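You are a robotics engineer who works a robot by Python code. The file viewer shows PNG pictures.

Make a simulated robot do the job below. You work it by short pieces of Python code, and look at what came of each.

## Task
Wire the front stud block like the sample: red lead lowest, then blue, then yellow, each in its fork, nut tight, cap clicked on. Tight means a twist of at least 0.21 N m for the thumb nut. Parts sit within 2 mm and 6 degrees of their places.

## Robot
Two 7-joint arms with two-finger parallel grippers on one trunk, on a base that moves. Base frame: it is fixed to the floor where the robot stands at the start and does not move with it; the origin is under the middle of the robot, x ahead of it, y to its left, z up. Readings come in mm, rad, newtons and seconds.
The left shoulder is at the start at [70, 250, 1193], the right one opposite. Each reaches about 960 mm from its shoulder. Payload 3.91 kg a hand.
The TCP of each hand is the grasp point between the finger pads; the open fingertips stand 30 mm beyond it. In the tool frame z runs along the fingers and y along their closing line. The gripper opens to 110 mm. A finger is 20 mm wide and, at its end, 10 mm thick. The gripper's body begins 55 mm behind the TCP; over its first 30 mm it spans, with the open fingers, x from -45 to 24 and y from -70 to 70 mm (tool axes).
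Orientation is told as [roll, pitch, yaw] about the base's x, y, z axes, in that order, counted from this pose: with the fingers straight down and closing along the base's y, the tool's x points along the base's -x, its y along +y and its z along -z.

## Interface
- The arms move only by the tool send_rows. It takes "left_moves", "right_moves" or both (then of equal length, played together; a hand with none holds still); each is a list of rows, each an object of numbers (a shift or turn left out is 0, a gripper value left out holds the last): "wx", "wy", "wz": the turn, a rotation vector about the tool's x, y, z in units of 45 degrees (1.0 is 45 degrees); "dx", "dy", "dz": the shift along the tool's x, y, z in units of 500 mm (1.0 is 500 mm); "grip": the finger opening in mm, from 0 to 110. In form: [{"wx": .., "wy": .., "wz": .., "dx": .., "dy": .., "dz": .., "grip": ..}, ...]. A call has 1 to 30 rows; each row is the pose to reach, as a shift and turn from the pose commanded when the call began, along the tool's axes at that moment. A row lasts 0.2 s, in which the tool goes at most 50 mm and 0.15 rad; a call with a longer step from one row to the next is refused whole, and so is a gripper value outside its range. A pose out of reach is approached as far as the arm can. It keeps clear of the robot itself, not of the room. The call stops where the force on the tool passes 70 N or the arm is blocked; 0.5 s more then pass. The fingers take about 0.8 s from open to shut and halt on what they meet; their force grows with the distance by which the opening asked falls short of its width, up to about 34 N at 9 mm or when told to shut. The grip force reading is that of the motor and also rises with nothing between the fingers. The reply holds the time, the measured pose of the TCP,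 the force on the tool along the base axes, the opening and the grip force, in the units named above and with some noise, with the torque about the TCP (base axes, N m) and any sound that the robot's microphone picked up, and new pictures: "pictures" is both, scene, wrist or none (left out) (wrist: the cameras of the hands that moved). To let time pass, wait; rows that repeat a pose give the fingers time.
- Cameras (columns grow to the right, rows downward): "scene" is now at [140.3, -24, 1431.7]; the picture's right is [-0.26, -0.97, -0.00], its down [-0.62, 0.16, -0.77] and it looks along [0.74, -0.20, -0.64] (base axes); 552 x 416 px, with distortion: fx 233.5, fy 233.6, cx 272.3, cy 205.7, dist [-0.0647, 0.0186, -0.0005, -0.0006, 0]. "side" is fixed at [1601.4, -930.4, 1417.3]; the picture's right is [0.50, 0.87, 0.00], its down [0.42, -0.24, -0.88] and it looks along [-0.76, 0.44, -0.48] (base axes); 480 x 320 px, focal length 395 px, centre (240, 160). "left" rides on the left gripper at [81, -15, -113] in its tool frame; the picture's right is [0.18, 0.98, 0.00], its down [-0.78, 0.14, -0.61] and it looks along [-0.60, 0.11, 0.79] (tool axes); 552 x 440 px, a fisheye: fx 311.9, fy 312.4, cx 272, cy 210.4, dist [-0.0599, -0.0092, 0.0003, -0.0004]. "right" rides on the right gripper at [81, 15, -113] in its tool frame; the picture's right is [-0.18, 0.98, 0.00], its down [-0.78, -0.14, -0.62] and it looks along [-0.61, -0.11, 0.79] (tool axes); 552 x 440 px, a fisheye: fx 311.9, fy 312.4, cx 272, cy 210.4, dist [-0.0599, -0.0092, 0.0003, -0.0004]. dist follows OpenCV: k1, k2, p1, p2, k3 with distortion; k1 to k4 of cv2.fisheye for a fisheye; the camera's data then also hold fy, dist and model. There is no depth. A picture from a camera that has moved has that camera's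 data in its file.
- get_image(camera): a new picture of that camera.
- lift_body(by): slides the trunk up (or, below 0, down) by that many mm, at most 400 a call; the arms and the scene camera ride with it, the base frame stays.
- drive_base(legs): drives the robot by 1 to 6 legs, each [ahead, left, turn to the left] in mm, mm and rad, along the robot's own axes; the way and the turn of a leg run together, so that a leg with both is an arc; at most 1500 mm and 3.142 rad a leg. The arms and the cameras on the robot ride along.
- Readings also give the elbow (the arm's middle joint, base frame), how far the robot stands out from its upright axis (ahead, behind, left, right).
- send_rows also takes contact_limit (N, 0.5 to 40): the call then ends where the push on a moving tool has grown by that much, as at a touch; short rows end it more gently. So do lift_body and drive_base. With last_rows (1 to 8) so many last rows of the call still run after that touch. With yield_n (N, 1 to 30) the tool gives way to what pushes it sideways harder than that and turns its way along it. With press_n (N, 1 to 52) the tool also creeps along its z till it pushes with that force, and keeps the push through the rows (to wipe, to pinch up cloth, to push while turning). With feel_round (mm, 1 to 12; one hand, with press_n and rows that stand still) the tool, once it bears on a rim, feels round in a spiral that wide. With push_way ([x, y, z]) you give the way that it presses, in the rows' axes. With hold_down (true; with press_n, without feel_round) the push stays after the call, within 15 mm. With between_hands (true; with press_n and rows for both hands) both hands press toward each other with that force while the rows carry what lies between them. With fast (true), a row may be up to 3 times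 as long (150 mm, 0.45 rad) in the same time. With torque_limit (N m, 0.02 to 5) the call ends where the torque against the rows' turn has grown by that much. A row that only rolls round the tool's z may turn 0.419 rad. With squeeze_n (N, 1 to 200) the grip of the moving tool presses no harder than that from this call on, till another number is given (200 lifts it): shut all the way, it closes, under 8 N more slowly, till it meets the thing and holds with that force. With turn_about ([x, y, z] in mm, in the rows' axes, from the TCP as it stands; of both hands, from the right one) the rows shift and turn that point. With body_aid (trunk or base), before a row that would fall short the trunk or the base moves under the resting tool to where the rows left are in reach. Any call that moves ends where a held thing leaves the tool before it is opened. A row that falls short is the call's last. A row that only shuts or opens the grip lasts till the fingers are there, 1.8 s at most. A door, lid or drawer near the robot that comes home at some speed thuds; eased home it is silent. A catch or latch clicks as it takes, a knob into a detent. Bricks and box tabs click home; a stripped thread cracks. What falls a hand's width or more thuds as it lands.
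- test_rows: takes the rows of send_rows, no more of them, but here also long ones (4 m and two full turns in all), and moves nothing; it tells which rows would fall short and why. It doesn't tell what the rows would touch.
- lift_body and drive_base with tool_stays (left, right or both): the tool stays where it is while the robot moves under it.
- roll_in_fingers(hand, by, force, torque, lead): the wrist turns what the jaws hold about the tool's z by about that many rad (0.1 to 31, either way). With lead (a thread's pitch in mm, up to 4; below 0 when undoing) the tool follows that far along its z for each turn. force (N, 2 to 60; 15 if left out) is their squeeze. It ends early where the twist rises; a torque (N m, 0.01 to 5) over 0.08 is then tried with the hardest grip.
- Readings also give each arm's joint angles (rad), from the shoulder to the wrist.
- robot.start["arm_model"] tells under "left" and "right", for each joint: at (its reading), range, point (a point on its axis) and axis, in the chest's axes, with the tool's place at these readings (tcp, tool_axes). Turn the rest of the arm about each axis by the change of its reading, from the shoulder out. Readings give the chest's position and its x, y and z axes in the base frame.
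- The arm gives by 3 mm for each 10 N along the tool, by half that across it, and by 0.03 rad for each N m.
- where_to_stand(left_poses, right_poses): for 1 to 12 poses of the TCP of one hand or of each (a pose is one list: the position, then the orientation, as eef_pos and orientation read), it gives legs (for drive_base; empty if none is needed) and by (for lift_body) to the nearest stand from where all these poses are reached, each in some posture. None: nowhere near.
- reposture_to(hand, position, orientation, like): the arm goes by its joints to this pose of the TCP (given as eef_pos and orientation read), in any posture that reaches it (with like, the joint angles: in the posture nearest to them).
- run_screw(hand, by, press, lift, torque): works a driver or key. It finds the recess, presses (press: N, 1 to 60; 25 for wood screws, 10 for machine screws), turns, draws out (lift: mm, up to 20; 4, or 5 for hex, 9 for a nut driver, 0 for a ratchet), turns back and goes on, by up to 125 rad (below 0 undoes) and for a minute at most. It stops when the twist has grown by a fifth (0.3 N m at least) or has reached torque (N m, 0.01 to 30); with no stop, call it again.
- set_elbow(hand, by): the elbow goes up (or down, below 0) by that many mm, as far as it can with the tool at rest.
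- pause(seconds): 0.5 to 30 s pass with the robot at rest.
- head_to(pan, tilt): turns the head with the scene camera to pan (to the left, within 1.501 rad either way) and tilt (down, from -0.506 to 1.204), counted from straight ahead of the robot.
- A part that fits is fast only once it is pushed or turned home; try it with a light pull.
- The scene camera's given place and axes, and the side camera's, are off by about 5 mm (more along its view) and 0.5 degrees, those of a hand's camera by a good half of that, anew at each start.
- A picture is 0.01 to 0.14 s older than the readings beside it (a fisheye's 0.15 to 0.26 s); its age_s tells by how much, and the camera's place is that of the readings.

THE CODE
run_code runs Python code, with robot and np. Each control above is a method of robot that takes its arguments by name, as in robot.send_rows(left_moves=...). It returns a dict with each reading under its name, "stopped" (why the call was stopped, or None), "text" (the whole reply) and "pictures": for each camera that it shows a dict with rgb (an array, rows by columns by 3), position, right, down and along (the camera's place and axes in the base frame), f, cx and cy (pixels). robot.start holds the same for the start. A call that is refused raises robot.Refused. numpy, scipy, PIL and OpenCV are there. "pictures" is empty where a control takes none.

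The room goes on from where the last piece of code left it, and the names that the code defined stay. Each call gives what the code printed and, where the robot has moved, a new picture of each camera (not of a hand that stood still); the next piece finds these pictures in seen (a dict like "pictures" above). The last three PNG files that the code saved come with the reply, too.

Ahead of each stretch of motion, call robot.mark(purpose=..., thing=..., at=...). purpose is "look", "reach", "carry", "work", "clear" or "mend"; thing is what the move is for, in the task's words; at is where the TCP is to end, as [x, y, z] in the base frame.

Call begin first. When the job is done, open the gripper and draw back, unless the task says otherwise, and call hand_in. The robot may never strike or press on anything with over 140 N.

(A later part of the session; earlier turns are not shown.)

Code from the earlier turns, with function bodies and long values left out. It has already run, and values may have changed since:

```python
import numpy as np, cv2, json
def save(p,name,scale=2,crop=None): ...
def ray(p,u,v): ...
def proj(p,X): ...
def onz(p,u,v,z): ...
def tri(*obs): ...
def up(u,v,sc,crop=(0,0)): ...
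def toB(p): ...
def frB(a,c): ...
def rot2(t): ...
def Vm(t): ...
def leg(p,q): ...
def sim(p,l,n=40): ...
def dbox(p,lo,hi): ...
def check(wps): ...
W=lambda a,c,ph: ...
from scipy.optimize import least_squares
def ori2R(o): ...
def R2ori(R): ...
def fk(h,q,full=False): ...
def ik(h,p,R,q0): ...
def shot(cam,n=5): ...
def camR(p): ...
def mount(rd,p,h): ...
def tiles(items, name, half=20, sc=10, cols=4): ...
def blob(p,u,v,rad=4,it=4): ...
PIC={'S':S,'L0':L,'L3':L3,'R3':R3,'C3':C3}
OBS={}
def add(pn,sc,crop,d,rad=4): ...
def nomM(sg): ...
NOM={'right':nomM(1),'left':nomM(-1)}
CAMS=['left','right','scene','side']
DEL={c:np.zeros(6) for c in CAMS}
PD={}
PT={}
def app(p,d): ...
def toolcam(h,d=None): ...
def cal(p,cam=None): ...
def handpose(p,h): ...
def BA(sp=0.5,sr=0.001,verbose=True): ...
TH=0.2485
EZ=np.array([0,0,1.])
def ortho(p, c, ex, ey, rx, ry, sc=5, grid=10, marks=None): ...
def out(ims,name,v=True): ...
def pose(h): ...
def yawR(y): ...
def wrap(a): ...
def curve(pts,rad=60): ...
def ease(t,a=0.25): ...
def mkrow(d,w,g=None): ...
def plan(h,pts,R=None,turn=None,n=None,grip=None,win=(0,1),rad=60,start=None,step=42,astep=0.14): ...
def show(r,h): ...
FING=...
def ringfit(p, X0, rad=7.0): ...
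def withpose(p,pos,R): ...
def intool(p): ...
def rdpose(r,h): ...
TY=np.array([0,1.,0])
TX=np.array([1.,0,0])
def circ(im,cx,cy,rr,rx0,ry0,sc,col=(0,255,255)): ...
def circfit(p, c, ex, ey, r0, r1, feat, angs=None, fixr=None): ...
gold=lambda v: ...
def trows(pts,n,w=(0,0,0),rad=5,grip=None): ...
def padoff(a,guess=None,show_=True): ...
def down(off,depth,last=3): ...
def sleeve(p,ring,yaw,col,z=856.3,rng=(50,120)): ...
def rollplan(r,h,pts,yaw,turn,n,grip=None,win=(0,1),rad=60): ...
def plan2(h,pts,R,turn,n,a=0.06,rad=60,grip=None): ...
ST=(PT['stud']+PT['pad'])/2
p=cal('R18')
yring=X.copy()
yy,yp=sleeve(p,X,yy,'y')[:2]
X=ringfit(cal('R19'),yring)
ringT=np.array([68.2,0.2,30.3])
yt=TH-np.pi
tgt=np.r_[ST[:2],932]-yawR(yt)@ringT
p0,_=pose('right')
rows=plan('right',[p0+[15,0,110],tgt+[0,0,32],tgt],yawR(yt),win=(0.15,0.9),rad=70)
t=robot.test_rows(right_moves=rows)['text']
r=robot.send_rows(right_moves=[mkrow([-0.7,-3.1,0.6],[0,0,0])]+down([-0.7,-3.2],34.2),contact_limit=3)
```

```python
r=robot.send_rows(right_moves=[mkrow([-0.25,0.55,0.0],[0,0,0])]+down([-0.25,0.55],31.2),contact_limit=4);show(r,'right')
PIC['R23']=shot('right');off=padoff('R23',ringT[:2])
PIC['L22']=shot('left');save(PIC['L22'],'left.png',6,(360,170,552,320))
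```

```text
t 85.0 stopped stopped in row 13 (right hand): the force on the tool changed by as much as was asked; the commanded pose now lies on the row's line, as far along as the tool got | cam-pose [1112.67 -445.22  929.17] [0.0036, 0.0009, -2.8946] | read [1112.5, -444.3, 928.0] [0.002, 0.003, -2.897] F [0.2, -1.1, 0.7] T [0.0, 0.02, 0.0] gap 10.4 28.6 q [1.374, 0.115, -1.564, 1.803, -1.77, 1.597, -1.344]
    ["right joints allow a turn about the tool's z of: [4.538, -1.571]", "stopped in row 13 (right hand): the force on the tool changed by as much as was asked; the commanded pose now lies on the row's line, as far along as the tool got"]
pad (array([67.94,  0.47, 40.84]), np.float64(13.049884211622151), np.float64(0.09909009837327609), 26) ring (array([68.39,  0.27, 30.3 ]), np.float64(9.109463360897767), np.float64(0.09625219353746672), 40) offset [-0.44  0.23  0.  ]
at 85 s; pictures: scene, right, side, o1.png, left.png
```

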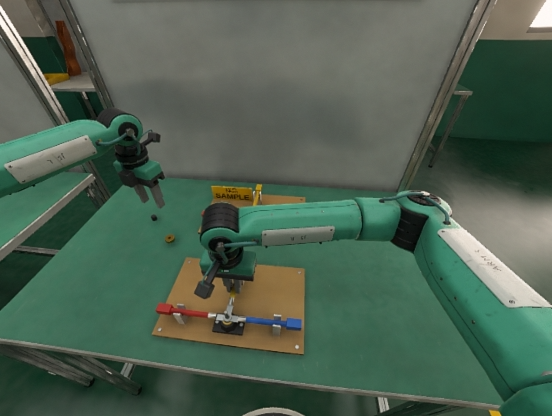

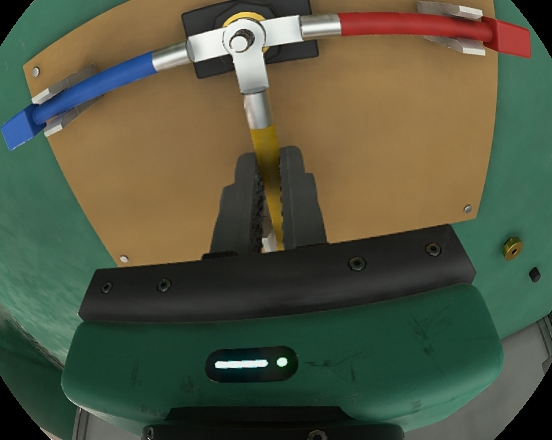

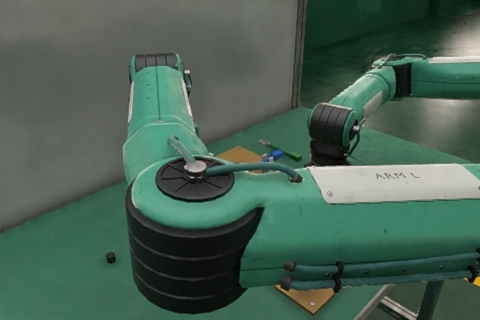

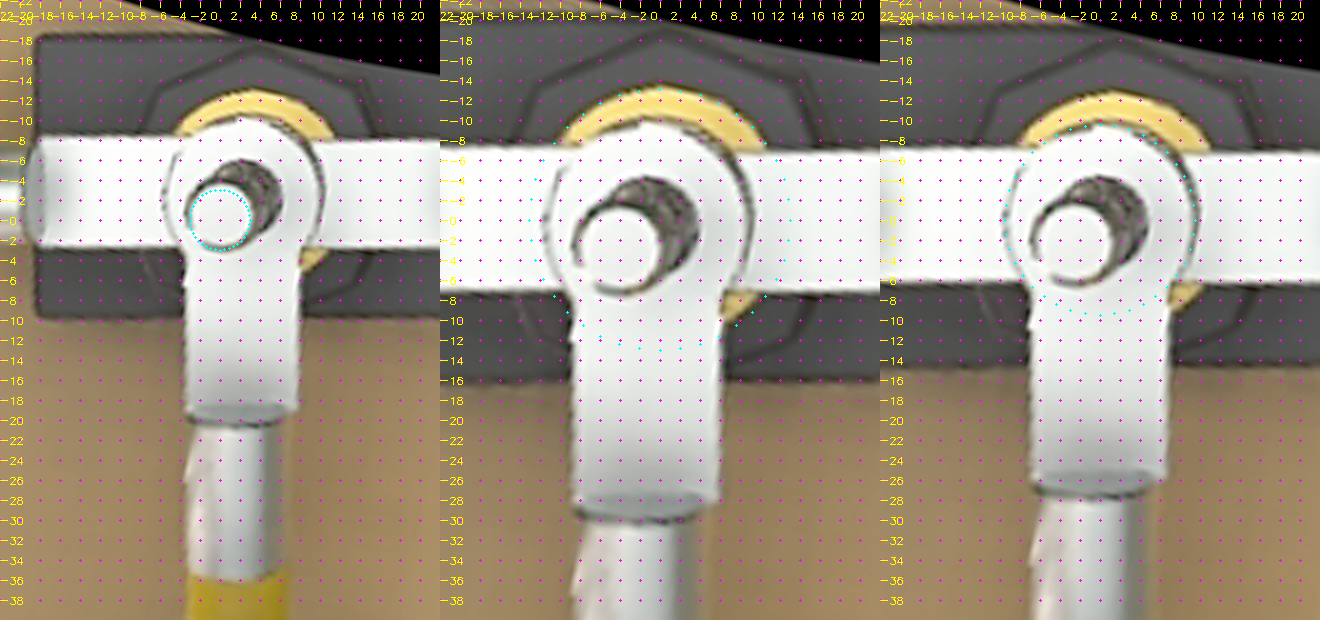

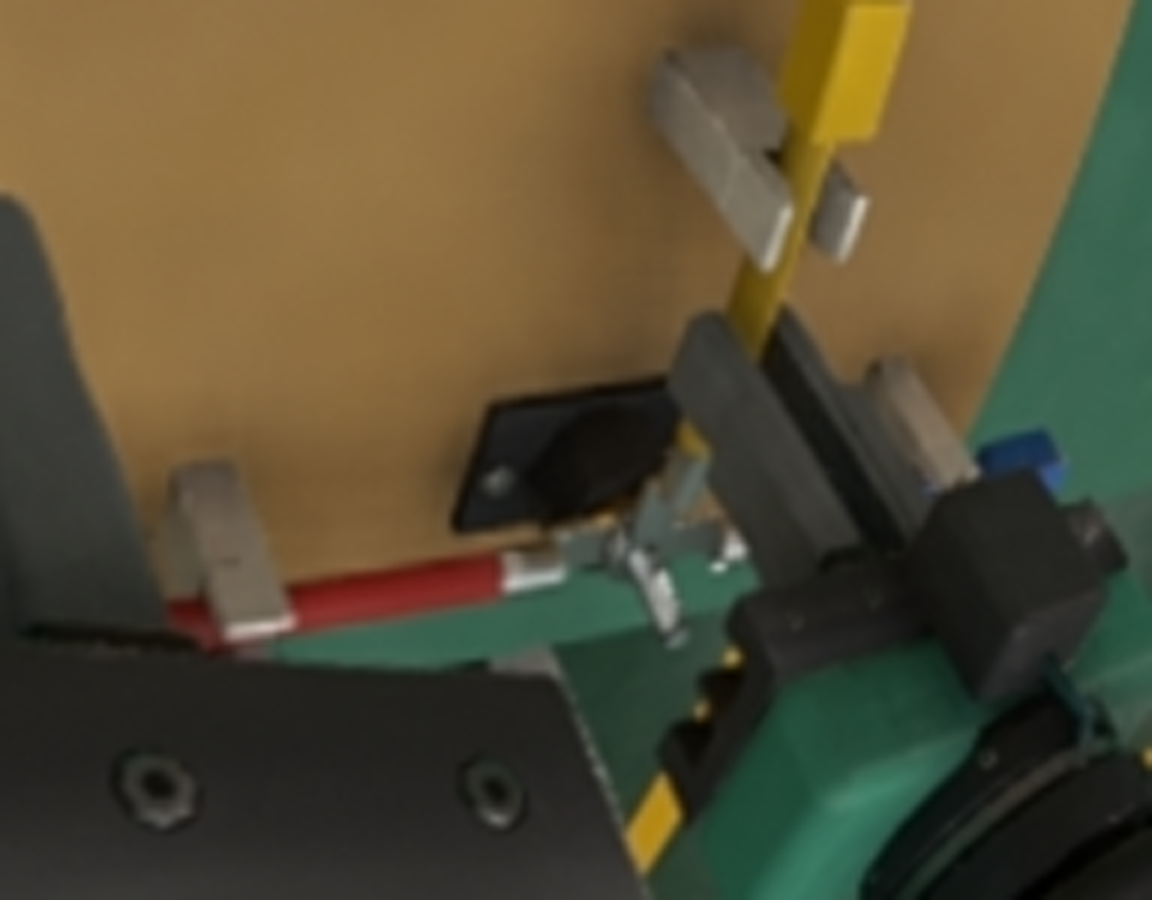

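```python
for a in('R15','R16','R21','R23'):
    for k in('fsBR','fsBL','fsFR'):
        uv=proj(cal(PIC[a]),PT[k])
        if (a in('R15','R16') and k=='fsBR') or a in('R21','R23'): OBS[(a,k)]=blob(PIC[a],*uv,6.5);print(a,k,uv,OBS[(a,k)])
OBS[('R21','pad')]=tuple(proj(intool(PIC['R21']),[67.05,-3.12,71.58]));OBS[('R23','pad')]=tuple(proj(intool(PIC['R23']),[67.94,0.47,40.84]));OBS[('R15','pad')]=tuple(proj(intool(PIC['R15']),[66.2,0.75,73.25]))
OBS[('R16','stud')]=tuple(proj(intool(PIC['R16']),[67.8,0.33,1.5]));OBS[('R23','stud')]=tuple(proj(intool(PIC['R23']),[68.2,0.2,6.1]))
ALL=dict(PIC)
def BA2(v=True):
    keep={a:PIC.pop(a) for a in list(PIC) if not any(b==a for b,_ in OBS)}
    try: BA(0.8,0.002,v)
    finally: PIC.update(keep)
BA2()
def sideview(p,c,rx=(-25,25),rz=(-30,25),sc=8,grid=5,gam=0.7):
    d=np.array(c)-p['position'];d[2]=0;d/=np.linalg.norm(d);ex=np.cross(d,EZ)
    im=ortho(p,c,ex,-EZ,rx,rz,sc,grid);return (255*(im/255.)**gam).astype(np.uint8)
def facing(p,c,half=22,sc=8,circs=(),gam=0.7,upv=EZ):
    d=np.array(c)-p['position'];D=np.linalg.norm(d);d/=D;ex=np.cross(d,upv);ex/=np.linalg.norm(ex);ey=np.cross(d,ex)
    im=ortho(p,c,ex,ey,(-half,half),(-half,half),sc,0);im=(255*(im/255.)**gam).astype(np.uint8)
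    for cc,rr in circs:
        for t in np.linspace(0,2*np.pi,28,endpoint=False):
            q=np.array(cc)+rr*np.array([np.cos(t),np.sin(t),0])-p['position'];q=q*D/(q@d)
            cv2.circle(im,(int((q@ex+half)*sc),int((q@ey+half)*sc)),1,(0,255,255),-1)
    return im
N=PT['nut'];K=PT['cap']
SS=PT['ssFL']+(PT['pad']-PT['fsFL']);print('sample pad',SS)
out([np.hstack([facing(cal(a),N-[0,0,5],circs=[(N,15)]) for a in('R23','R21','S','L3')]),np.hstack([facing(cal(a),K-[0,0,5],circs=[(K,8)]) for a in('R23','R21','S','L4')])],'o1.png')
out([np.hstack([facing(cal(a),SS+[0,0,20],35,5,circs=cs) for a in('L4','L3','S','R3')]) for cs in([],[(np.r_[SS[:2],912],15),(np.r_[SS[:2],928],8)])],'o2.png')
```

```text
R15 fsBR [451.26 189.37] (np.float64(451.7483617148521), np.float64(190.66465639858475))
R16 fsBR [467.  211.4] (np.float64(467.7384742299655), np.float64(211.9238801953552))
R21 fsBR [130.96 237.23] (np.float64(130.91065993055602), np.float64(236.98660948842607))
R21 fsBL [451.17 189.31] (np.float64(449.528481954279), np.float64(189.46246241721056))
R21 fsFR [54.21 61.71] (np.float64(55.264508200855694), np.float64(62.695884662868686))
R23 fsBR [123.33 257.16] (np.float64(123.57939389160646), np.float64(258.67892737195575))
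R23 fsBL [467.68 207.28] (np.float64(467.5032124398242), np.float64(208.73106706623705))
R23 fsFR [34.74 69.03] (np.float64(35.17681338742601), np.float64(71.62812471164882))
S rms 0.21 [0.05 0.05 0.04] [-0.24  0.18  0.23] []
L0 rms 0.11 [-0.38 -0.2  -0.23] [ 0.85 -1.27 -0.98] []
L3 rms 0.25 [-0.4  -0.06 -1.04] [-0.26 -0.68 -0.78] [('cap', [0.9, 0.2])]
R3 rms 0.28 [ 0.05 -0.55  0.22] [ 0.25 -0.4   0.5 ] []
C3 rms 0.19 [-0.03 -0.1   0.14] [-0.04  0.05  0.08] []
R4 rms 0.11 [-0.46  0.87  0.81] [-1.26 -0.88 -0.53] []
L4 rms 0.36 [ 0.63 -1.87 -0.59] [1.22 1.5  0.72] [('stud', [1.2, -0.2])]
R5 rms 0.03 [-0.2  -0.46  0.09] [ 0.55 -0.28 -0.15] []
R6 rms 0.07 [-0.41 -0.52  0.51] [ 0.37 -0.47 -0.67] []
R7 rms 0.08 [ 0.48  0.04 -0.94] [0.17 0.81 0.17] []
R8 rms 0.07 [ 0.74 -0.26 -0.43] [0.34 0.86 0.03] []
R9 rms 0.16 [-0.23 -0.88 -0.34] [ 1.13  2.08 -0.65] []
R12 rms 0.08 [-0.31 -0.31 -0.48] [0.92 0.1  0.63] []
R15 rms 0.11 [ 0.25 -0.5   0.32] [ 0.58 -0.82  0.49] []
R16 rms 0.07 [-1.1  -0.04 -0.55] [-0.32 -0.59  0.41] []
R21 rms 0.17 [ 0.51  0.29 -1.34] [-0.44  0.11 -0.71] []
R23 rms 0.11 [-0.04 -0.79 -0.14] [ 0.77 -0.99  0.71] []
right fing [ 0.16  0.47  0.69  0.6  -0.55  0.48 -0.42  0.59  0.94 -0.08  0.77 -1.09
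 -1.23  0.69]
left fing [ 0.68 -0.28  0.72  1.04 -0.06  0.17 -0.43  1.01  1.68 -0.09 -1.2  -0.35
 -1.34 -0.35]
left [-1.43 -4.36  2.28] [ 1.3  -5.84 -4.76] sd [0.4  0.44 0.57]
right [ 0.47 -0.32  1.7 ] [-0.99  1.01  2.46] sd [0.29 0.41 0.47]
scene [-1.57 -5.96 10.76] [-0.95  1.19  2.08] sd [1.85 2.39 1.28]
side [2.88 2.83 2.46] [-6.31  4.75  5.88] sd [2.   1.95 1.84]
bring [ 712.43 -179.91  850.95] [0.42 0.49 0.69]
bsR [1172.46 -400.03  865.  ] [0.66 0.77 1.06]
cap [ 955.55 -849.19  864.57] [0.85 0.96 1.16]
fsBL [1064.98 -622.85  857.93] [0.54 0.55 0.68]
fsBR [ 986.31 -313.06  857.99] [0.45 0.45 0.66]
fsFL [1250.73 -575.53  857.85] [0.62 0.67 0.7 ]
fsFR [1172.27 -266.09  857.92] [0.46 0.71 0.7 ]
gring [ 659.73 -297.45  850.84] [0.62 0.68 0.82]
nut [1014.32 -731.61  863.67] [0.68 0.69 0.95]
pad [1180.1  -429.02  889.32] [0.39 0.38 0.94]
rring [805.12  21.6  851.42] [0.52 0.45 0.94]
rring2 [755.73  33.25 851.95] [0.51 0.47 1.52]
ssBR [ 677.22 -391.78  857.86] [0.96 1.19 0.7 ]
ssFL [ 941.52 -653.63  858.09] [0.64 0.59 0.69]
ssFR [ 862.6  -344.45  857.86] [0.52 0.52 0.66]
stud [1180.13 -428.67  923.81] [0.42 0.4  0.88]
yring [696.13 -54.75 851.27] [0.45 0.4  0.68]
sample pad [ 870.88 -507.12  889.56]
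at 85 s; pictures: o1.png, o2.png
```

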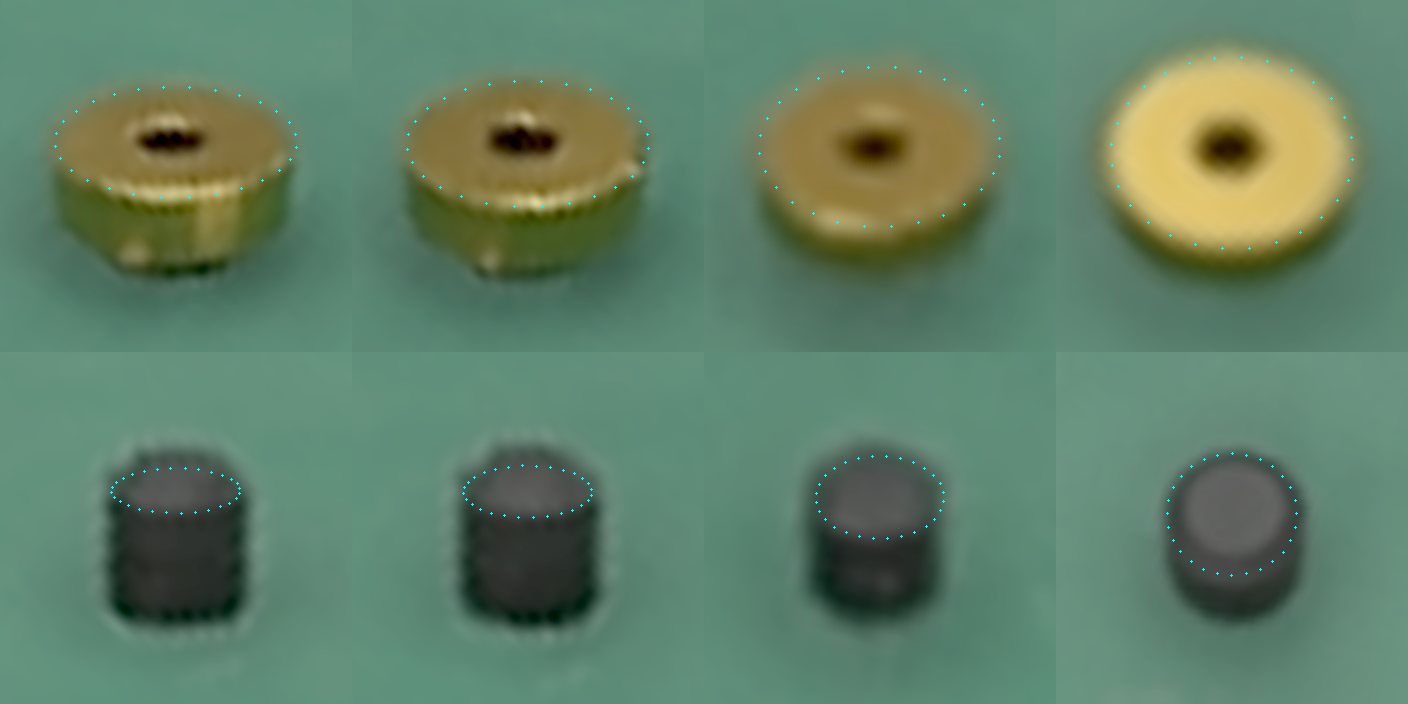

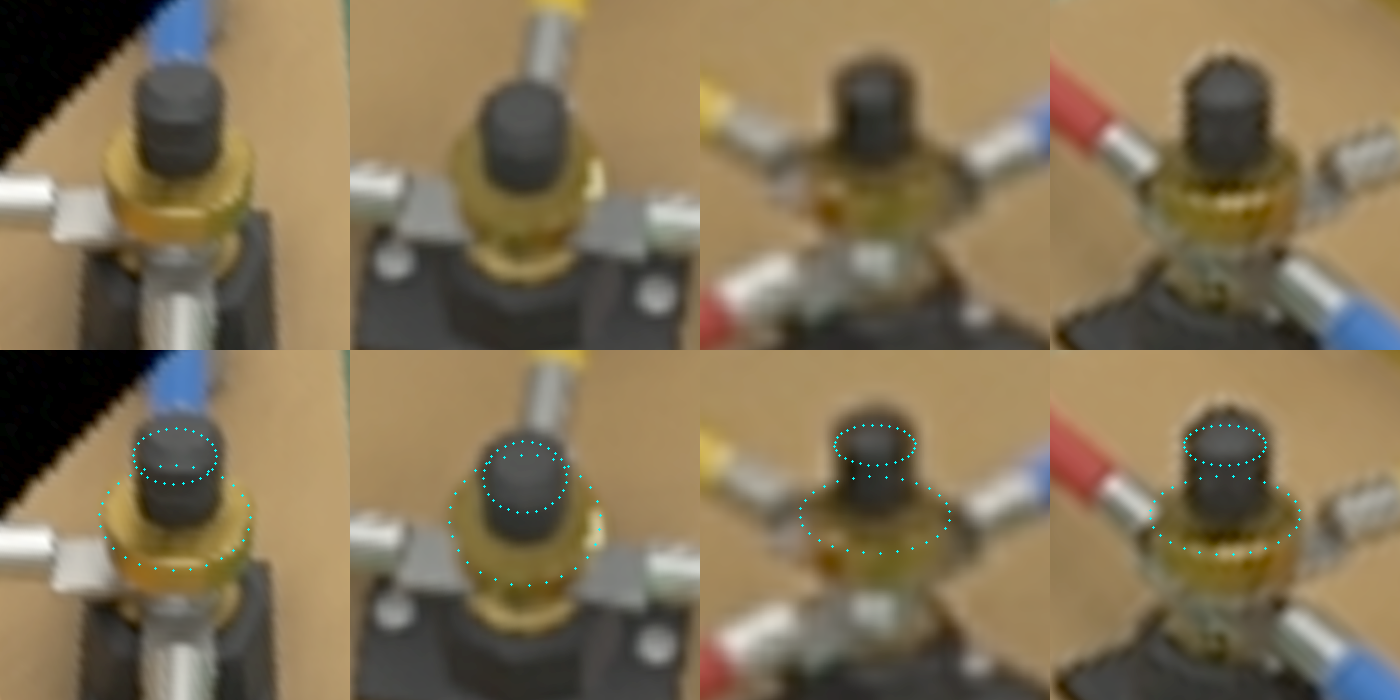

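```python
ST=(PT['stud']+PT['pad'])/2;HB=-2.789
p0,_=pose('right');vy=TH-np.pi+0.5
view=np.r_[ST[:2]-rot2(vy)@[62,243],978]
print(view,proj(toolcam('right'),[yawR(vy).T@(np.r_[ST[:2],z]-view) for z in(890,915,945)]))
rrows=plan('right',[p0+[0,0,62],view],yawR(vy),win=(0.25,1),rad=35,n=11)
pl=np.r_[PT['nut'][:2],910]
lrows=plan('left',[pl],yawR(-0.043),n=11)
t=robot.test_rows(left_moves=lrows,right_moves=rrows)['text'];print(t);assert 'every row' in t
robot.mark(purpose="clear",thing="yellow lead",at=view.tolist())
r=robot.send_rows(right_moves=[{'grip':34}]);PIC['R24']=shot('right',2)
robot.mark(purpose="reach",thing="thumb nut",at=[pl[0],pl[1],889])
r=robot.send_rows(left_moves=lrows,right_moves=rrows);show(r,'right');show(r,'left');print(pl)
PIC['R25']=shot('right');PIC['L25']=shot('left')
save(PIC['R25'],'right.png',5,(372,110,552,290));save(PIC['L25'],'left.png',3,(0,0,552,280))
```

```text
[1060.17 -208.6   978.  ] [[522.8  164.47]
 [535.93 178.41]
 [552.13 197.25]]
every row is in reach
t 88.7 stopped None | cam-pose [1059.38 -208.56  977.8 ] [-0.0073, 0.0039, -2.3914] | read [1060.0, -207.6, 976.0] [-0.008, 0.002, -2.393] F [-0.2, -0.5, -0.1] T [0.02, 0.01, -0.02] gap 34.3 0.2 q [1.422, 0.763, -1.482, 2.299, -1.665, 1.639, -2.004]
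    ["left joints allow a turn about the tool's z of: [3.142, -2.618]", "right joints allow a turn about the tool's z of: [5.061, -0.873]"]
t 88.7 stopped None | cam-pose [1014.37 -731.02  909.81] [0.0012, 0.0026, -0.0426] | read [1013.0, -731.0, 910.4] [0.001, 0.002, -0.043] F [0.3, 0.3, -0.4] T [-0.02, -0.01, -0.03] gap 47.8 0.0 q [1.48, 0.88, -1.663, 1.562, -1.63, 1.403, 0.288]
    ["left joints allow a turn about the tool's z of: [3.142, -2.618]", "right joints allow a turn about the tool's z of: [5.061, -0.873]"]
[1014.32 -731.61  910.  ]
at 89 s; pictures: scene, right, left, side, right.png, left.png
```

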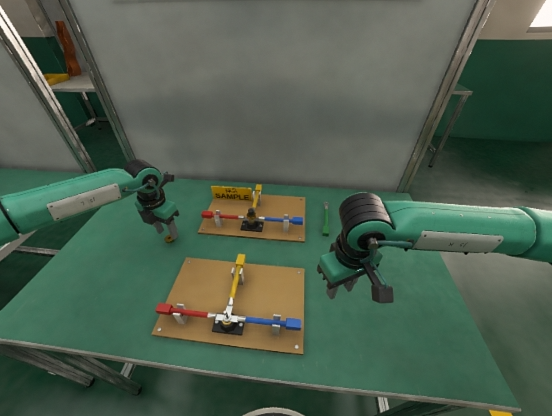

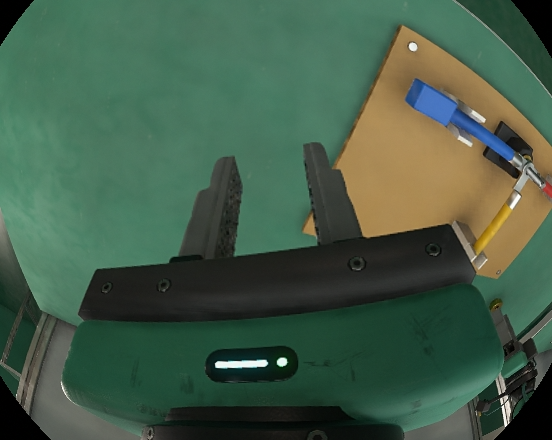

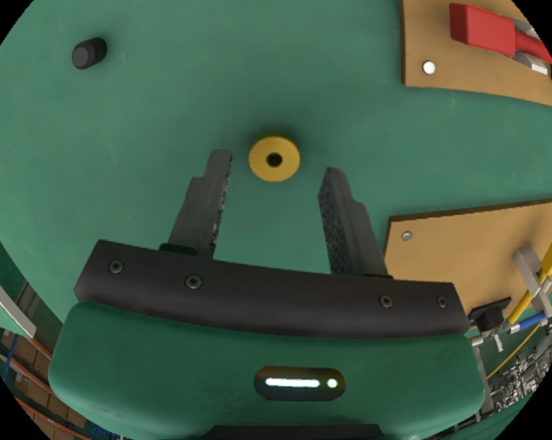

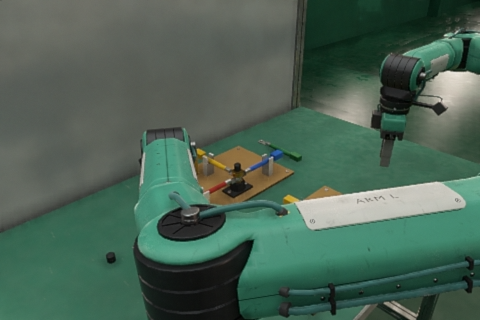

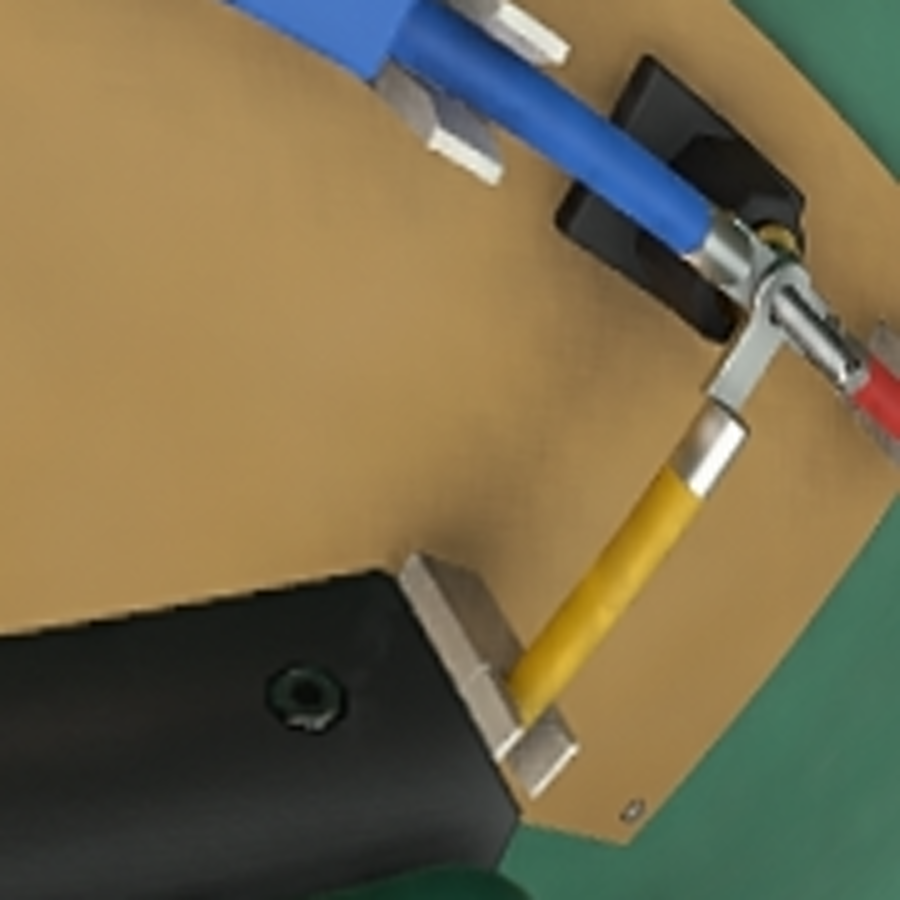

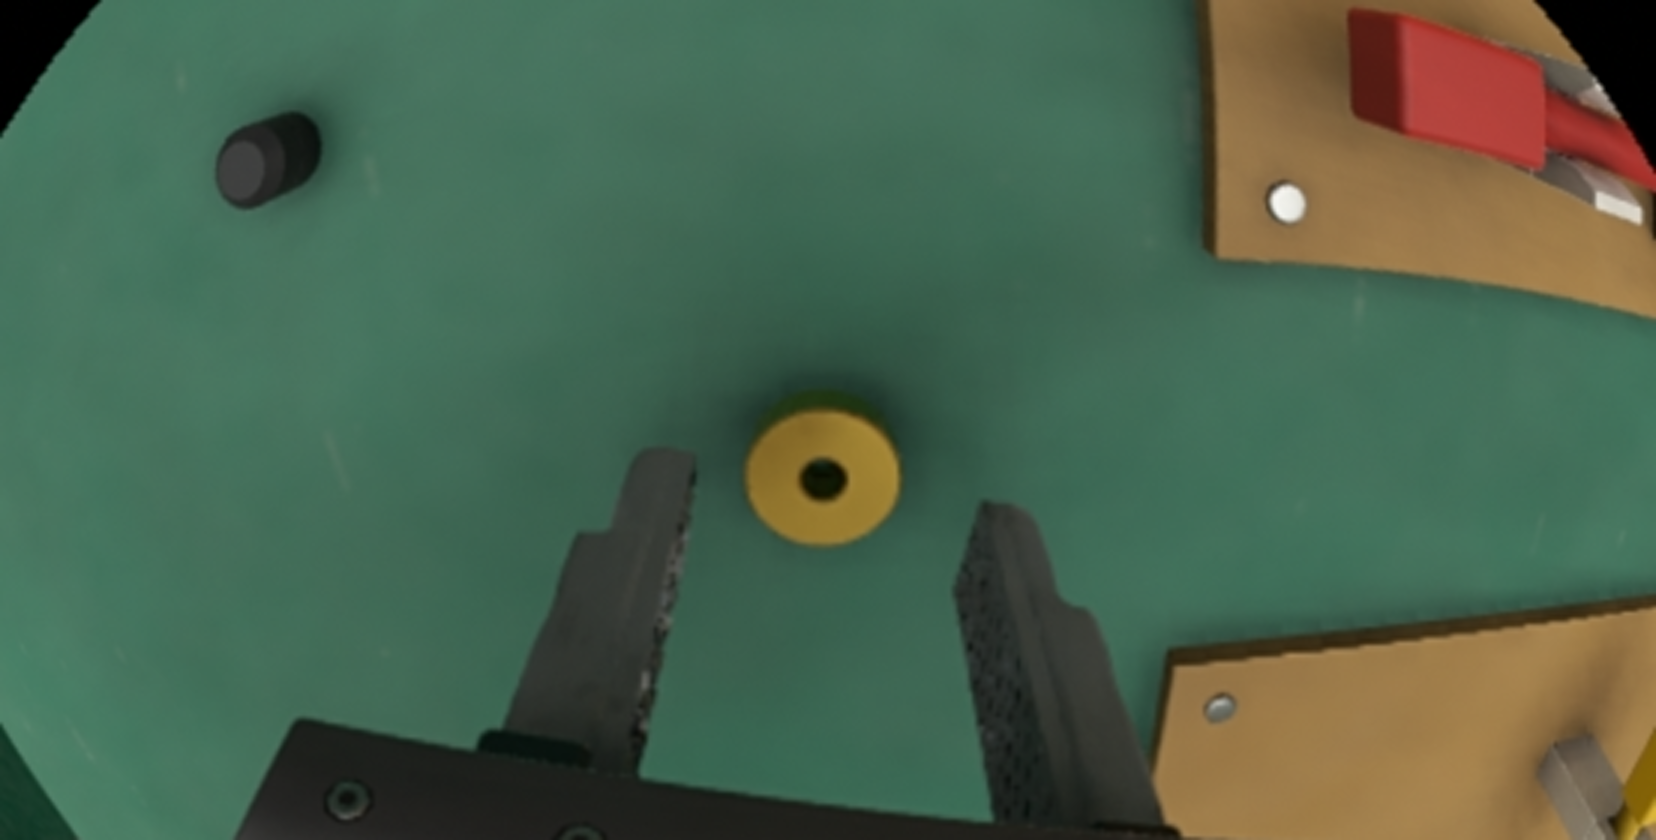

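```python
add('L25',3,(0,0),dict(ssFL=(1288,203),fsBL=(1220,709)),9)
add('R25',1,(0,0),dict(fsFR=(413,46)),7);OBS[('R25','fsBL')]=up(633,811,5,(372,110))
for a in('L4','L25'):
    c=circfit(cal(a) if a=='L4' else cal(PIC[a]),PT['nut'],TX,TY,12,17,lambda v:v[:,0]);print(a,c)
    OBS[(a,'nut')]=tuple(proj(cal(a) if a=='L4' else cal(PIC[a]),c[0]))
OBS[('L25','cap')]=up(240,170,3);OBS[('L4','cap')]=up(470,92,3)
for a in('L3','C3','S'): OBS.pop((a,'cap'))
BA2()
p=intool(PIC['L25']);hp,hR=handpose(app(PIC['L25'],PD['L25']),'left');g=hR.T@(PT['nut']-hp);print(hp,g)
print(circfit(p,g,TY,-TX,12,17,lambda v:v[:,0]),circfit(p,g,TY,-TX,3,6,lambda v:-v[:,0]))
fp=proj(p,[(x,y,30) for y in(-23.9,23.9) for x in(10,-10)])
tiles([(p,228,165,fp),(p,324,180,fp)],'t.png',half=28,sc=10,cols=2)
```

```text
L4 (array([1014.43, -731.66,  863.67]), np.float64(14.526554912105581), np.float64(0.12265546512805336), 72)
L25 (array([1014.42, -732.47,  863.67]), np.float64(14.442647131984767), np.float64(0.05782768402734817), 72)
S rms 0.22 [0.05 0.05 0.05] [-0.24  0.18  0.23] []
L0 rms 0.10 [-0.37 -0.18 -0.11] [ 0.59 -0.98 -0.73] []
L3 rms 0.11 [-0.14  0.06 -0.45] [-0.35 -0.94 -0.58] []
R3 rms 0.28 [ 0.03 -0.62  0.26] [ 0.51 -0.63  0.7 ] []
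C3 rms 0.19 [-0.04 -0.09  0.15] [-0.02  0.08  0.08] []
R4 rms 0.11 [-0.45  0.87  0.9 ] [-1.24 -0.89 -0.65] []
L4 rms 0.34 [ 0.46 -1.19 -0.78] [ 1.33  1.3  -0.28] [('stud', [1.1, -0.2])]
R5 rms 0.03 [-0.21 -0.46  0.1 ] [ 0.55 -0.31 -0.14] []
R6 rms 0.07 [-0.4  -0.48  0.53] [ 0.32 -0.51 -0.64] []
R7 rms 0.08 [ 0.49  0.08 -0.92] [0.12 0.82 0.19] []
R8 rms 0.07 [ 0.74 -0.22 -0.42] [0.3  0.86 0.05] []
R9 rms 0.17 [-0.3  -0.96 -0.2 ] [ 1.24  2.07 -0.75] []
R12 rms 0.08 [-0.36 -0.38 -0.54] [1.03 0.02 0.69] []
R15 rms 0.13 [ 0.33 -0.63  0.37] [ 0.75 -0.84  0.44] []
R16 rms 0.06 [-1.04 -0.13 -0.49] [-0.15 -0.59  0.27] []
R21 rms 0.16 [ 0.56  0.18 -1.15] [-0.48  0.05 -0.73] []
R23 rms 0.11 [ 0.04 -0.89  0.04] [ 0.69 -1.1   0.64] []
R25 rms 0.10 [-0.13 -0.35 -0.58] [0.15 0.63 0.11] []
L25 rms 0.10 [ 0.39  0.37 -0.51] [-0.31  0.76  0.41] []
right fing [ 0.08  0.53  0.61  0.67 -0.46  0.56 -0.35  0.68  0.92 -0.02  0.75 -1.01
 -1.18  0.76]
left fing [ 0.74 -0.42  0.74  0.9  -0.21  0.16 -0.56  1.02  1.66 -0.19 -1.32 -0.4
 -1.45 -0.38]
left [-1.33 -4.04  2.17] [ 2.95 -6.09 -5.5 ] sd [0.39 0.44 0.55]
right [ 0.38 -0.48  1.81] [-1.63  1.53  2.4 ] sd [0.28 0.37 0.45]
scene [-2.26 -5.4  11.27] [-0.43  2.04  2.  ] sd [1.92 2.41 1.31]
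side [2.92 3.02 2.68] [-6.3   4.63  5.92] sd [1.98 2.02 1.85]
bring [ 712.36 -179.98  850.78] [0.41 0.47 0.67]
bsR [1172.38 -400.12  864.79] [0.65 0.76 1.02]
cap [ 955.91 -850.45  866.06] [0.73 1.44 2.42]
fsBL [1065.01 -622.84  857.74] [0.46 0.47 0.59]
fsBR [ 986.22 -313.17  857.79] [0.42 0.42 0.6 ]
fsFL [1250.66 -575.53  857.68] [0.58 0.64 0.63]
fsFR [1172.12 -266.49  857.81] [0.42 0.52 0.6 ]
gring [ 659.74 -297.59  850.71] [0.61 0.66 0.78]
nut [1014.73 -731.86  863.62] [0.58 0.55 0.79]
pad [1180.03 -429.07  889.19] [0.36 0.36 0.9 ]
rring [804.98  21.61 851.07] [0.52 0.45 0.94]
rring2 [755.63  33.29 851.69] [0.51 0.47 1.51]
ssBR [ 677.26 -391.98  857.7 ] [0.95 1.15 0.63]
ssFL [ 941.76 -653.8   857.86] [0.51 0.5  0.61]
ssFR [ 862.59 -344.52  857.69] [0.5  0.51 0.59]
stud [1180.1  -428.73  923.69] [0.38 0.38 0.84]
yring [696.02 -54.79 851.08] [0.44 0.39 0.66]
[1014.31 -730.52  910.47] [-0.59 -1.41 46.85]
(array([-0.62, -1.42, 46.85]), np.float64(14.515847485753252), np.float64(0.06849892199776342), 72) (array([-0.52, -1.29, 46.85]), np.float64(4.463366630974127), np.float64(0.08513855895067568), 72)
at 89 s; pictures: t.png
```

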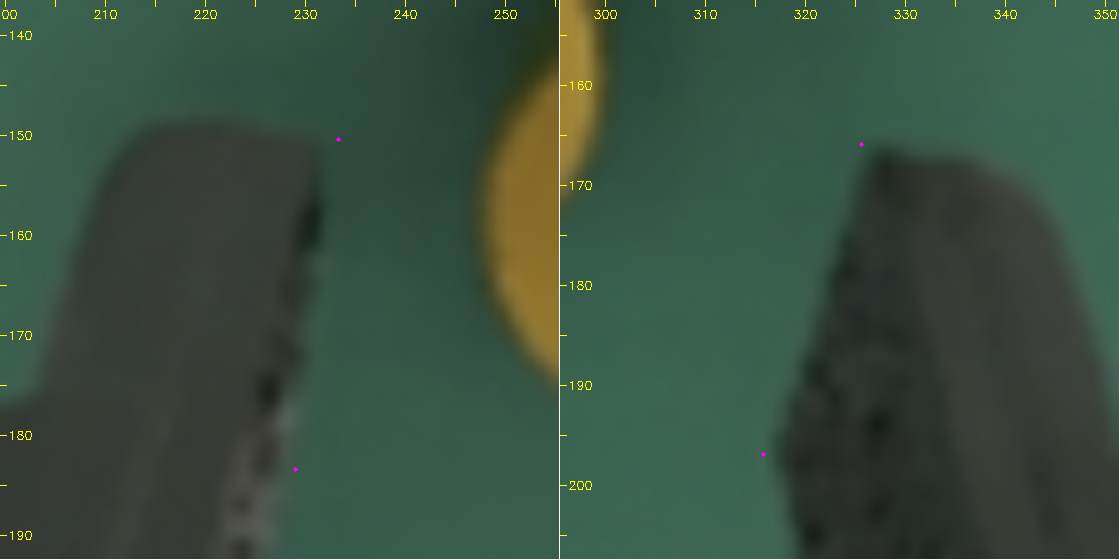

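```python
GO={'left':0.,'right':0.}
def BA(sp=0.5,sr=0.001,verbose=True):
    names=sorted({k for _,k in OBS if sum(1 for a,b in OBS if b==k)>1});pn=list(PIC)
    for k in names:
        if k not in PT: PT[k]=tri(*[(cal(a),*OBS[(a,b)]) for a,b in OBS if b==k])[0]
    sc=np.array([1,1,1,.002,.002,.002])
    x0=np.r_[np.concatenate([DEL[c]/sc for c in CAMS]),np.concatenate([PD.get(a,np.zeros(6))/sc for a in pn]),np.concatenate([PT[k] for k in names]),GO['left'],GO['right']]
    byp={a:[k for k in names if (a,k) in OBS] for a in pn}
    def un(x):
        D={c:x[6*i:6*i+6]*sc for i,c in enumerate(CAMS)};o=24
        Q={a:x[o+6*i:o+6*i+6]*sc for i,a in enumerate(pn)};o+=6*len(pn)
        return D,Q,{k:x[o+3*i:o+3*i+3] for i,k in enumerate(names)}
    def f(x,show=False):
        D,Q,X=un(x);res=[];go={'left':x[-2],'right':x[-1]}
        for a in pn:
            c=PIC[a]['cam']
            if byp[a]:
                e=np.atleast_2d(proj(app(PIC[a],D[c]+Q[a]),[X[k] for k in byp[a]]))-[OBS[(a,k)] for k in byp[a]]
                res.append(e.ravel()/0.35)
                if show and a[0]=='L': print(a,'rms %.2f'%np.sqrt((e**2).mean()),Q[a][:3],Q[a][3:]*1e3)
            res.append(Q[a]/np.repeat([sp,sr],3))
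        for c in CAMS: res.append(D[c]/np.repeat([3,.006] if c in NOM else [6,.01],3))
        for h in NOM:
            F=[q for q in FING if q[0]==h];e=proj(toolcam(h,D[h]),[np.array(q[1])+[0,np.sign(q[1][1])*go[h],0] for q in F])-[q[2] for q in F];res.append(e.ravel()/0.6)
            if show: print(h,'fing',e.ravel(),go[h])
        res.append([(x[-1]-x[-2])/0.2])
        zs=[X[k][2] for k in names if k[:2] in('fs','ss')];res.append((zs-np.mean(zs))/0.3)
        return np.concatenate(res)
    o=least_squares(f,x0,loss='soft_l1',f_scale=2.0,max_nfev=30);D,Q,X=un(o.x);DEL.update(D);PD.update(Q);PT.update(X);GO.update(left=o.x[-2],right=o.x[-1])
    if verbose:
        f(o.x,True);sd=un(np.sqrt(np.diag(np.linalg.inv(o.jac.T@o.jac))))
        for c in CAMS: print(c,D[c][:3],D[c][3:]*1e3,'sd',sd[0][c][:3])
        for k in('nut','cap','pad','stud','yring','fsBL'): print(k,X[k],sd[2][k])
BA2()
p=intool(PIC['L25']);hp,hR=handpose(app(PIC['L25'],PD['L25']),'left');g=hR.T@(PT['nut']-hp);print(hp,g)
print(circfit(p,g,TY,-TX,12,17,lambda v:v[:,0]))
```

```text
L0 rms 0.11 [-0.33  0.01  0.1 ] [ 0.12 -0.44 -0.87]
L3 rms 0.10 [-0.27  0.18 -0.  ] [-0.81 -0.87 -0.4 ]
L4 rms 0.32 [ 0.28 -1.   -0.51] [ 1.35  0.45 -0.24]
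L25 rms 0.10 [ 0.11  0.7  -0.07] [-0.58  0.2   0.44]
right fing [-0.14  0.44  0.3   0.23  0.11  0.16  0.22 -0.08 -0.17 -0.04 -0.35 -1.41
  0.28  0.26] 0.8736711549392405
left fing [ 0.14 -0.29  0.22  0.52  0.05  0.22 -0.14  0.61  0.12 -0.27 -0.17 -0.12
 -0.21 -0.63] 1.0751041258188416
left [-1.31 -4.03 -0.25] [ 0.71 -6.16 -4.77] sd [0.34 0.42 0.64]
right [ 0.37 -0.06  0.03] [-2.07  1.05  3.23] sd [0.26 0.36 0.51]
scene [-2.33 -6.26  9.7 ] [0.2  2.18 2.79] sd [1.91 2.42 1.32]
side [2.48 1.14 0.95] [-6.56  4.96  6.53] sd [1.98 2.02 1.84]
nut [1014.4  -732.26  865.3 ] [0.57 0.53 0.81]
cap [ 955.29 -850.82  867.84] [0.72 1.42 2.42]
pad [1180.26 -429.24  891.06] [0.36 0.35 0.93]
stud [1180.35 -428.92  925.55] [0.38 0.37 0.87]
yring [696.27 -54.65 852.66] [0.43 0.38 0.67]
fsBL [1064.93 -623.08  859.47] [0.46 0.46 0.62]
[1014.92 -730.8   910.34] [ 0.36 -1.55 45.04]
(array([ 0.34, -1.55, 45.04]), np.float64(14.554252464676097), np.float64(0.08982055511426523), 72)
at 89 s; pictures: none, as the robot has not moved
```

```python
robot.mark(purpose="reach",thing="thumb nut",at=[PT['nut'][0],PT['nut'][1],890.2])
r=robot.send_rows(left_moves=trows([[0.35,-1.55,20.2]],4),contact_limit=5);show(r,'left')
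PIC['L26']=shot('left');c=circfit(intool(PIC['L26']),[0,0,24.9],TY,-TX,11,18,lambda v:v[:,0]);print(c)
if r['stopped'] is None and np.linalg.norm(c[0][:2])<1.5 and abs(c[1]-14.5)<0.5:
    r=robot.send_rows(left_moves=[{'grip':0}],squeeze_n=22);show(r,'left')
PIC['L27']=shot('left');print(circfit(intool(PIC['L27']),[0,0,24.9],TY,-TX,11,18,lambda v:v[:,0]),circfit(intool(PIC['L27']),[0,0,24.9],TY,-TX,3,6.5,lambda v:-v[:,0]))
save(PIC['L27'],'left.png',5,(180,100,380,280))
```

```text
t 90.0 stopped None | cam-pose [1012.41 -731.94  889.87] [0.0014, 0.0006, -0.0444] | read [1013.0, -732.6, 890.3] [0.001, 0.002, -0.045] F [-0.1, -0.7, 0.9] T [-0.01, 0.0, 0.01] gap 47.8 0.1 q [1.456, 0.871, -1.686, 1.541, -1.641, 1.361, 0.281]
    ["left joints allow a turn about the tool's z of: [3.142, -2.618]"]
(array([ 1.21, -0.57, 24.9 ]), np.float64(14.35930982000758), np.float64(0.09116689438311631), 72)
t 91.2 stopped None | cam-pose [1013.08 -731.86  888.14] [-0.0003, -0.003, -0.042] | read [1012.7, -732.1, 890.0] [0.0, -0.004, -0.043] F [-0.2, -0.4, 0.6] T [-0.02, 0.01, 0.0] gap 29.3 19.9 q [1.457, 0.866, -1.686, 1.538, -1.641, 1.367, 0.281]
    ['left_mean force: [0.16, -0.14, 0.05]', 'right_mean force: [0.23, 0.2, 0.14]', "left joints allow a turn about the tool's z of: [3.142, -2.618]"]
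(array([-0.79, -0.16, 24.9 ]), np.float64(14.653899675269193), np.float64(0.14655672106895246), 72) (array([-0.98, -0.1 , 24.9 ]), np.float64(4.577769365604749), np.float64(0.0779460797824214), 72)
at 91 s; pictures: scene, left, side, left.png
```

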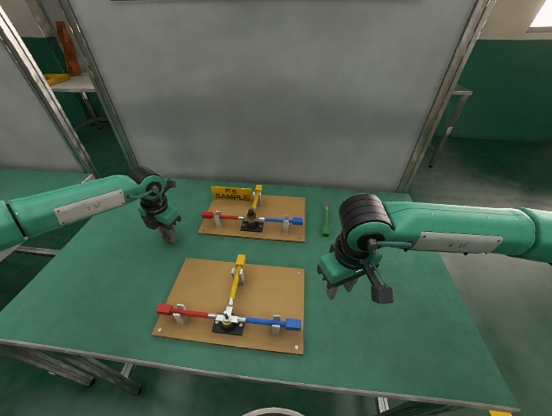

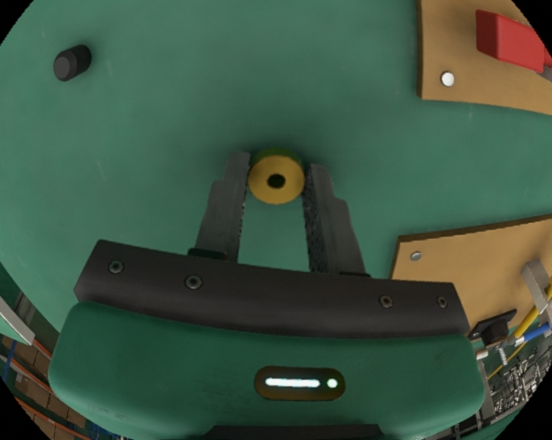

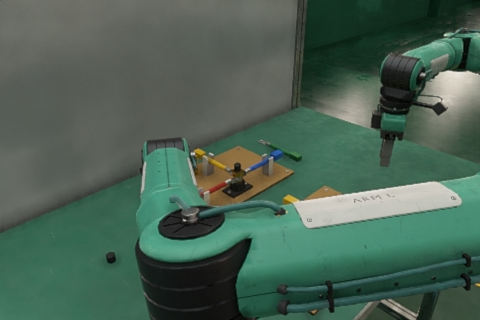

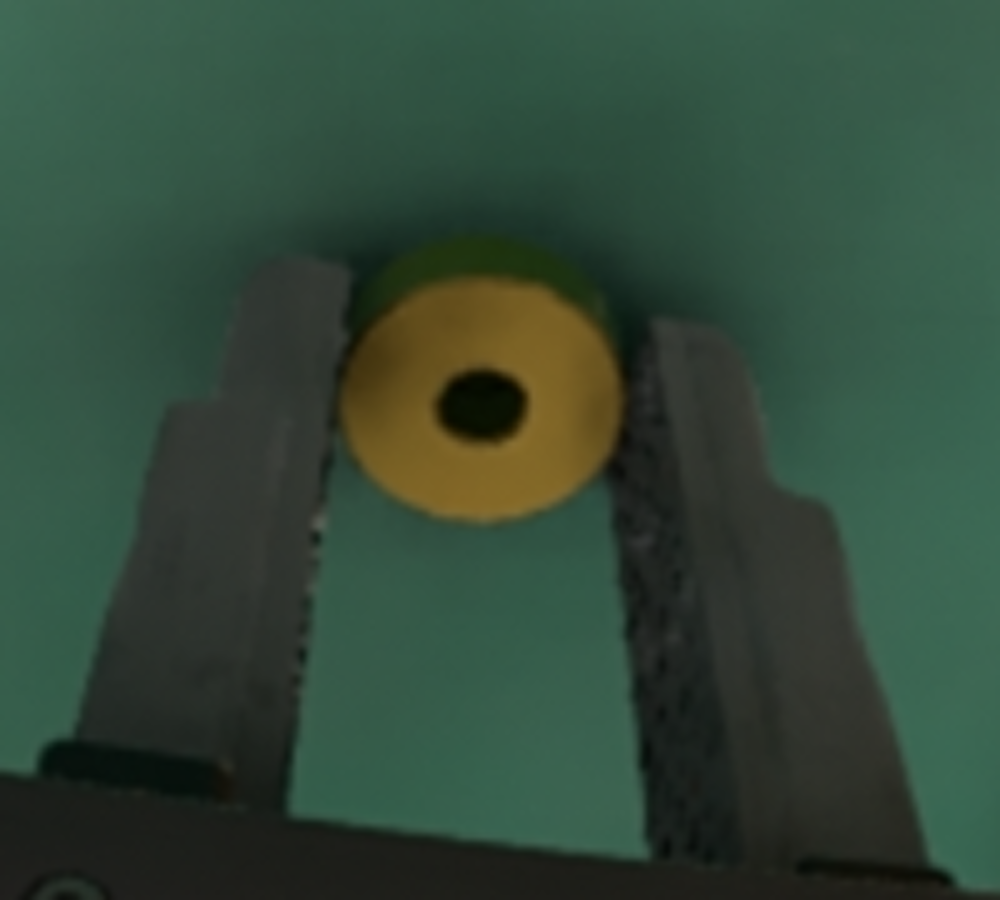

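```python
ST=(PT['stud']+PT['pad'])/2;nutT=np.array([-0.65,-0.15,24.5])
tgt=np.r_[ST[:2],975-24.5]-yawR(-0.043)@nutT;p0,Ra=pose('left');p0=(p0+r['left_eef_pos'])/2
rows=plan('left',[p0+[0,0,100],tgt+[0,0,22],tgt],yawR(-0.043),rad=60,start=(p0,Ra));print(len(rows))
t=robot.test_rows(left_moves=rows)['text'];print(t);assert 'every row' in t
robot.mark(purpose="carry",thing="thumb nut",at=[tgt[0],tgt[1],955])
r=robot.send_rows(left_moves=rows);show(r,'left');print(tgt)
PIC['L28']=shot('left');PIC['R28']=shot('right');PIC['C28']=shot('scene')
print(circfit(intool(PIC['L28']),[0,0,24.9],TY,-TX,11,18,lambda v:v[:,0]-v[:,2]),circfit(intool(PIC['L28']),[0,0,24.9],TY,-TX,3,6.5,lambda v:-v[:,0]))
save(PIC['L28'],'left.png',5,(170,60,390,260));save(PIC['R28'],'right.png',6,(432,110,552,250));save(PIC['C28'],'scene.png',6,(130,230,330,370))
```

```text
14
every row is in reach
t 94.2 stopped None | cam-pose [1179.66 -429.92  973.74] [0.0005, 0.0009, -0.0429] | read [1180.1, -429.9, 974.2] [0.0, 0.001, -0.044] F [0.0, 0.4, -0.4] T [-0.01, 0.01, -0.01] gap 29.3 19.8 q [1.573, 0.642, -1.655, 2.346, -1.63, 1.511, 1.304]
    ["left joints allow a turn about the tool's z of: [4.189, -1.745]"]
[1179.66 -428.9   975.  ]
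(array([ 0.68, -0.79, 24.9 ]), np.float64(15.618186830236661), np.float64(0.6117732604316775), 70) (array([-0.82, -0.18, 24.9 ]), np.float64(4.896908513760032), np.float64(0.1993751101866561), 70)
at 94 s; pictures: scene, left, side, left.png, right.png, scene.png
```

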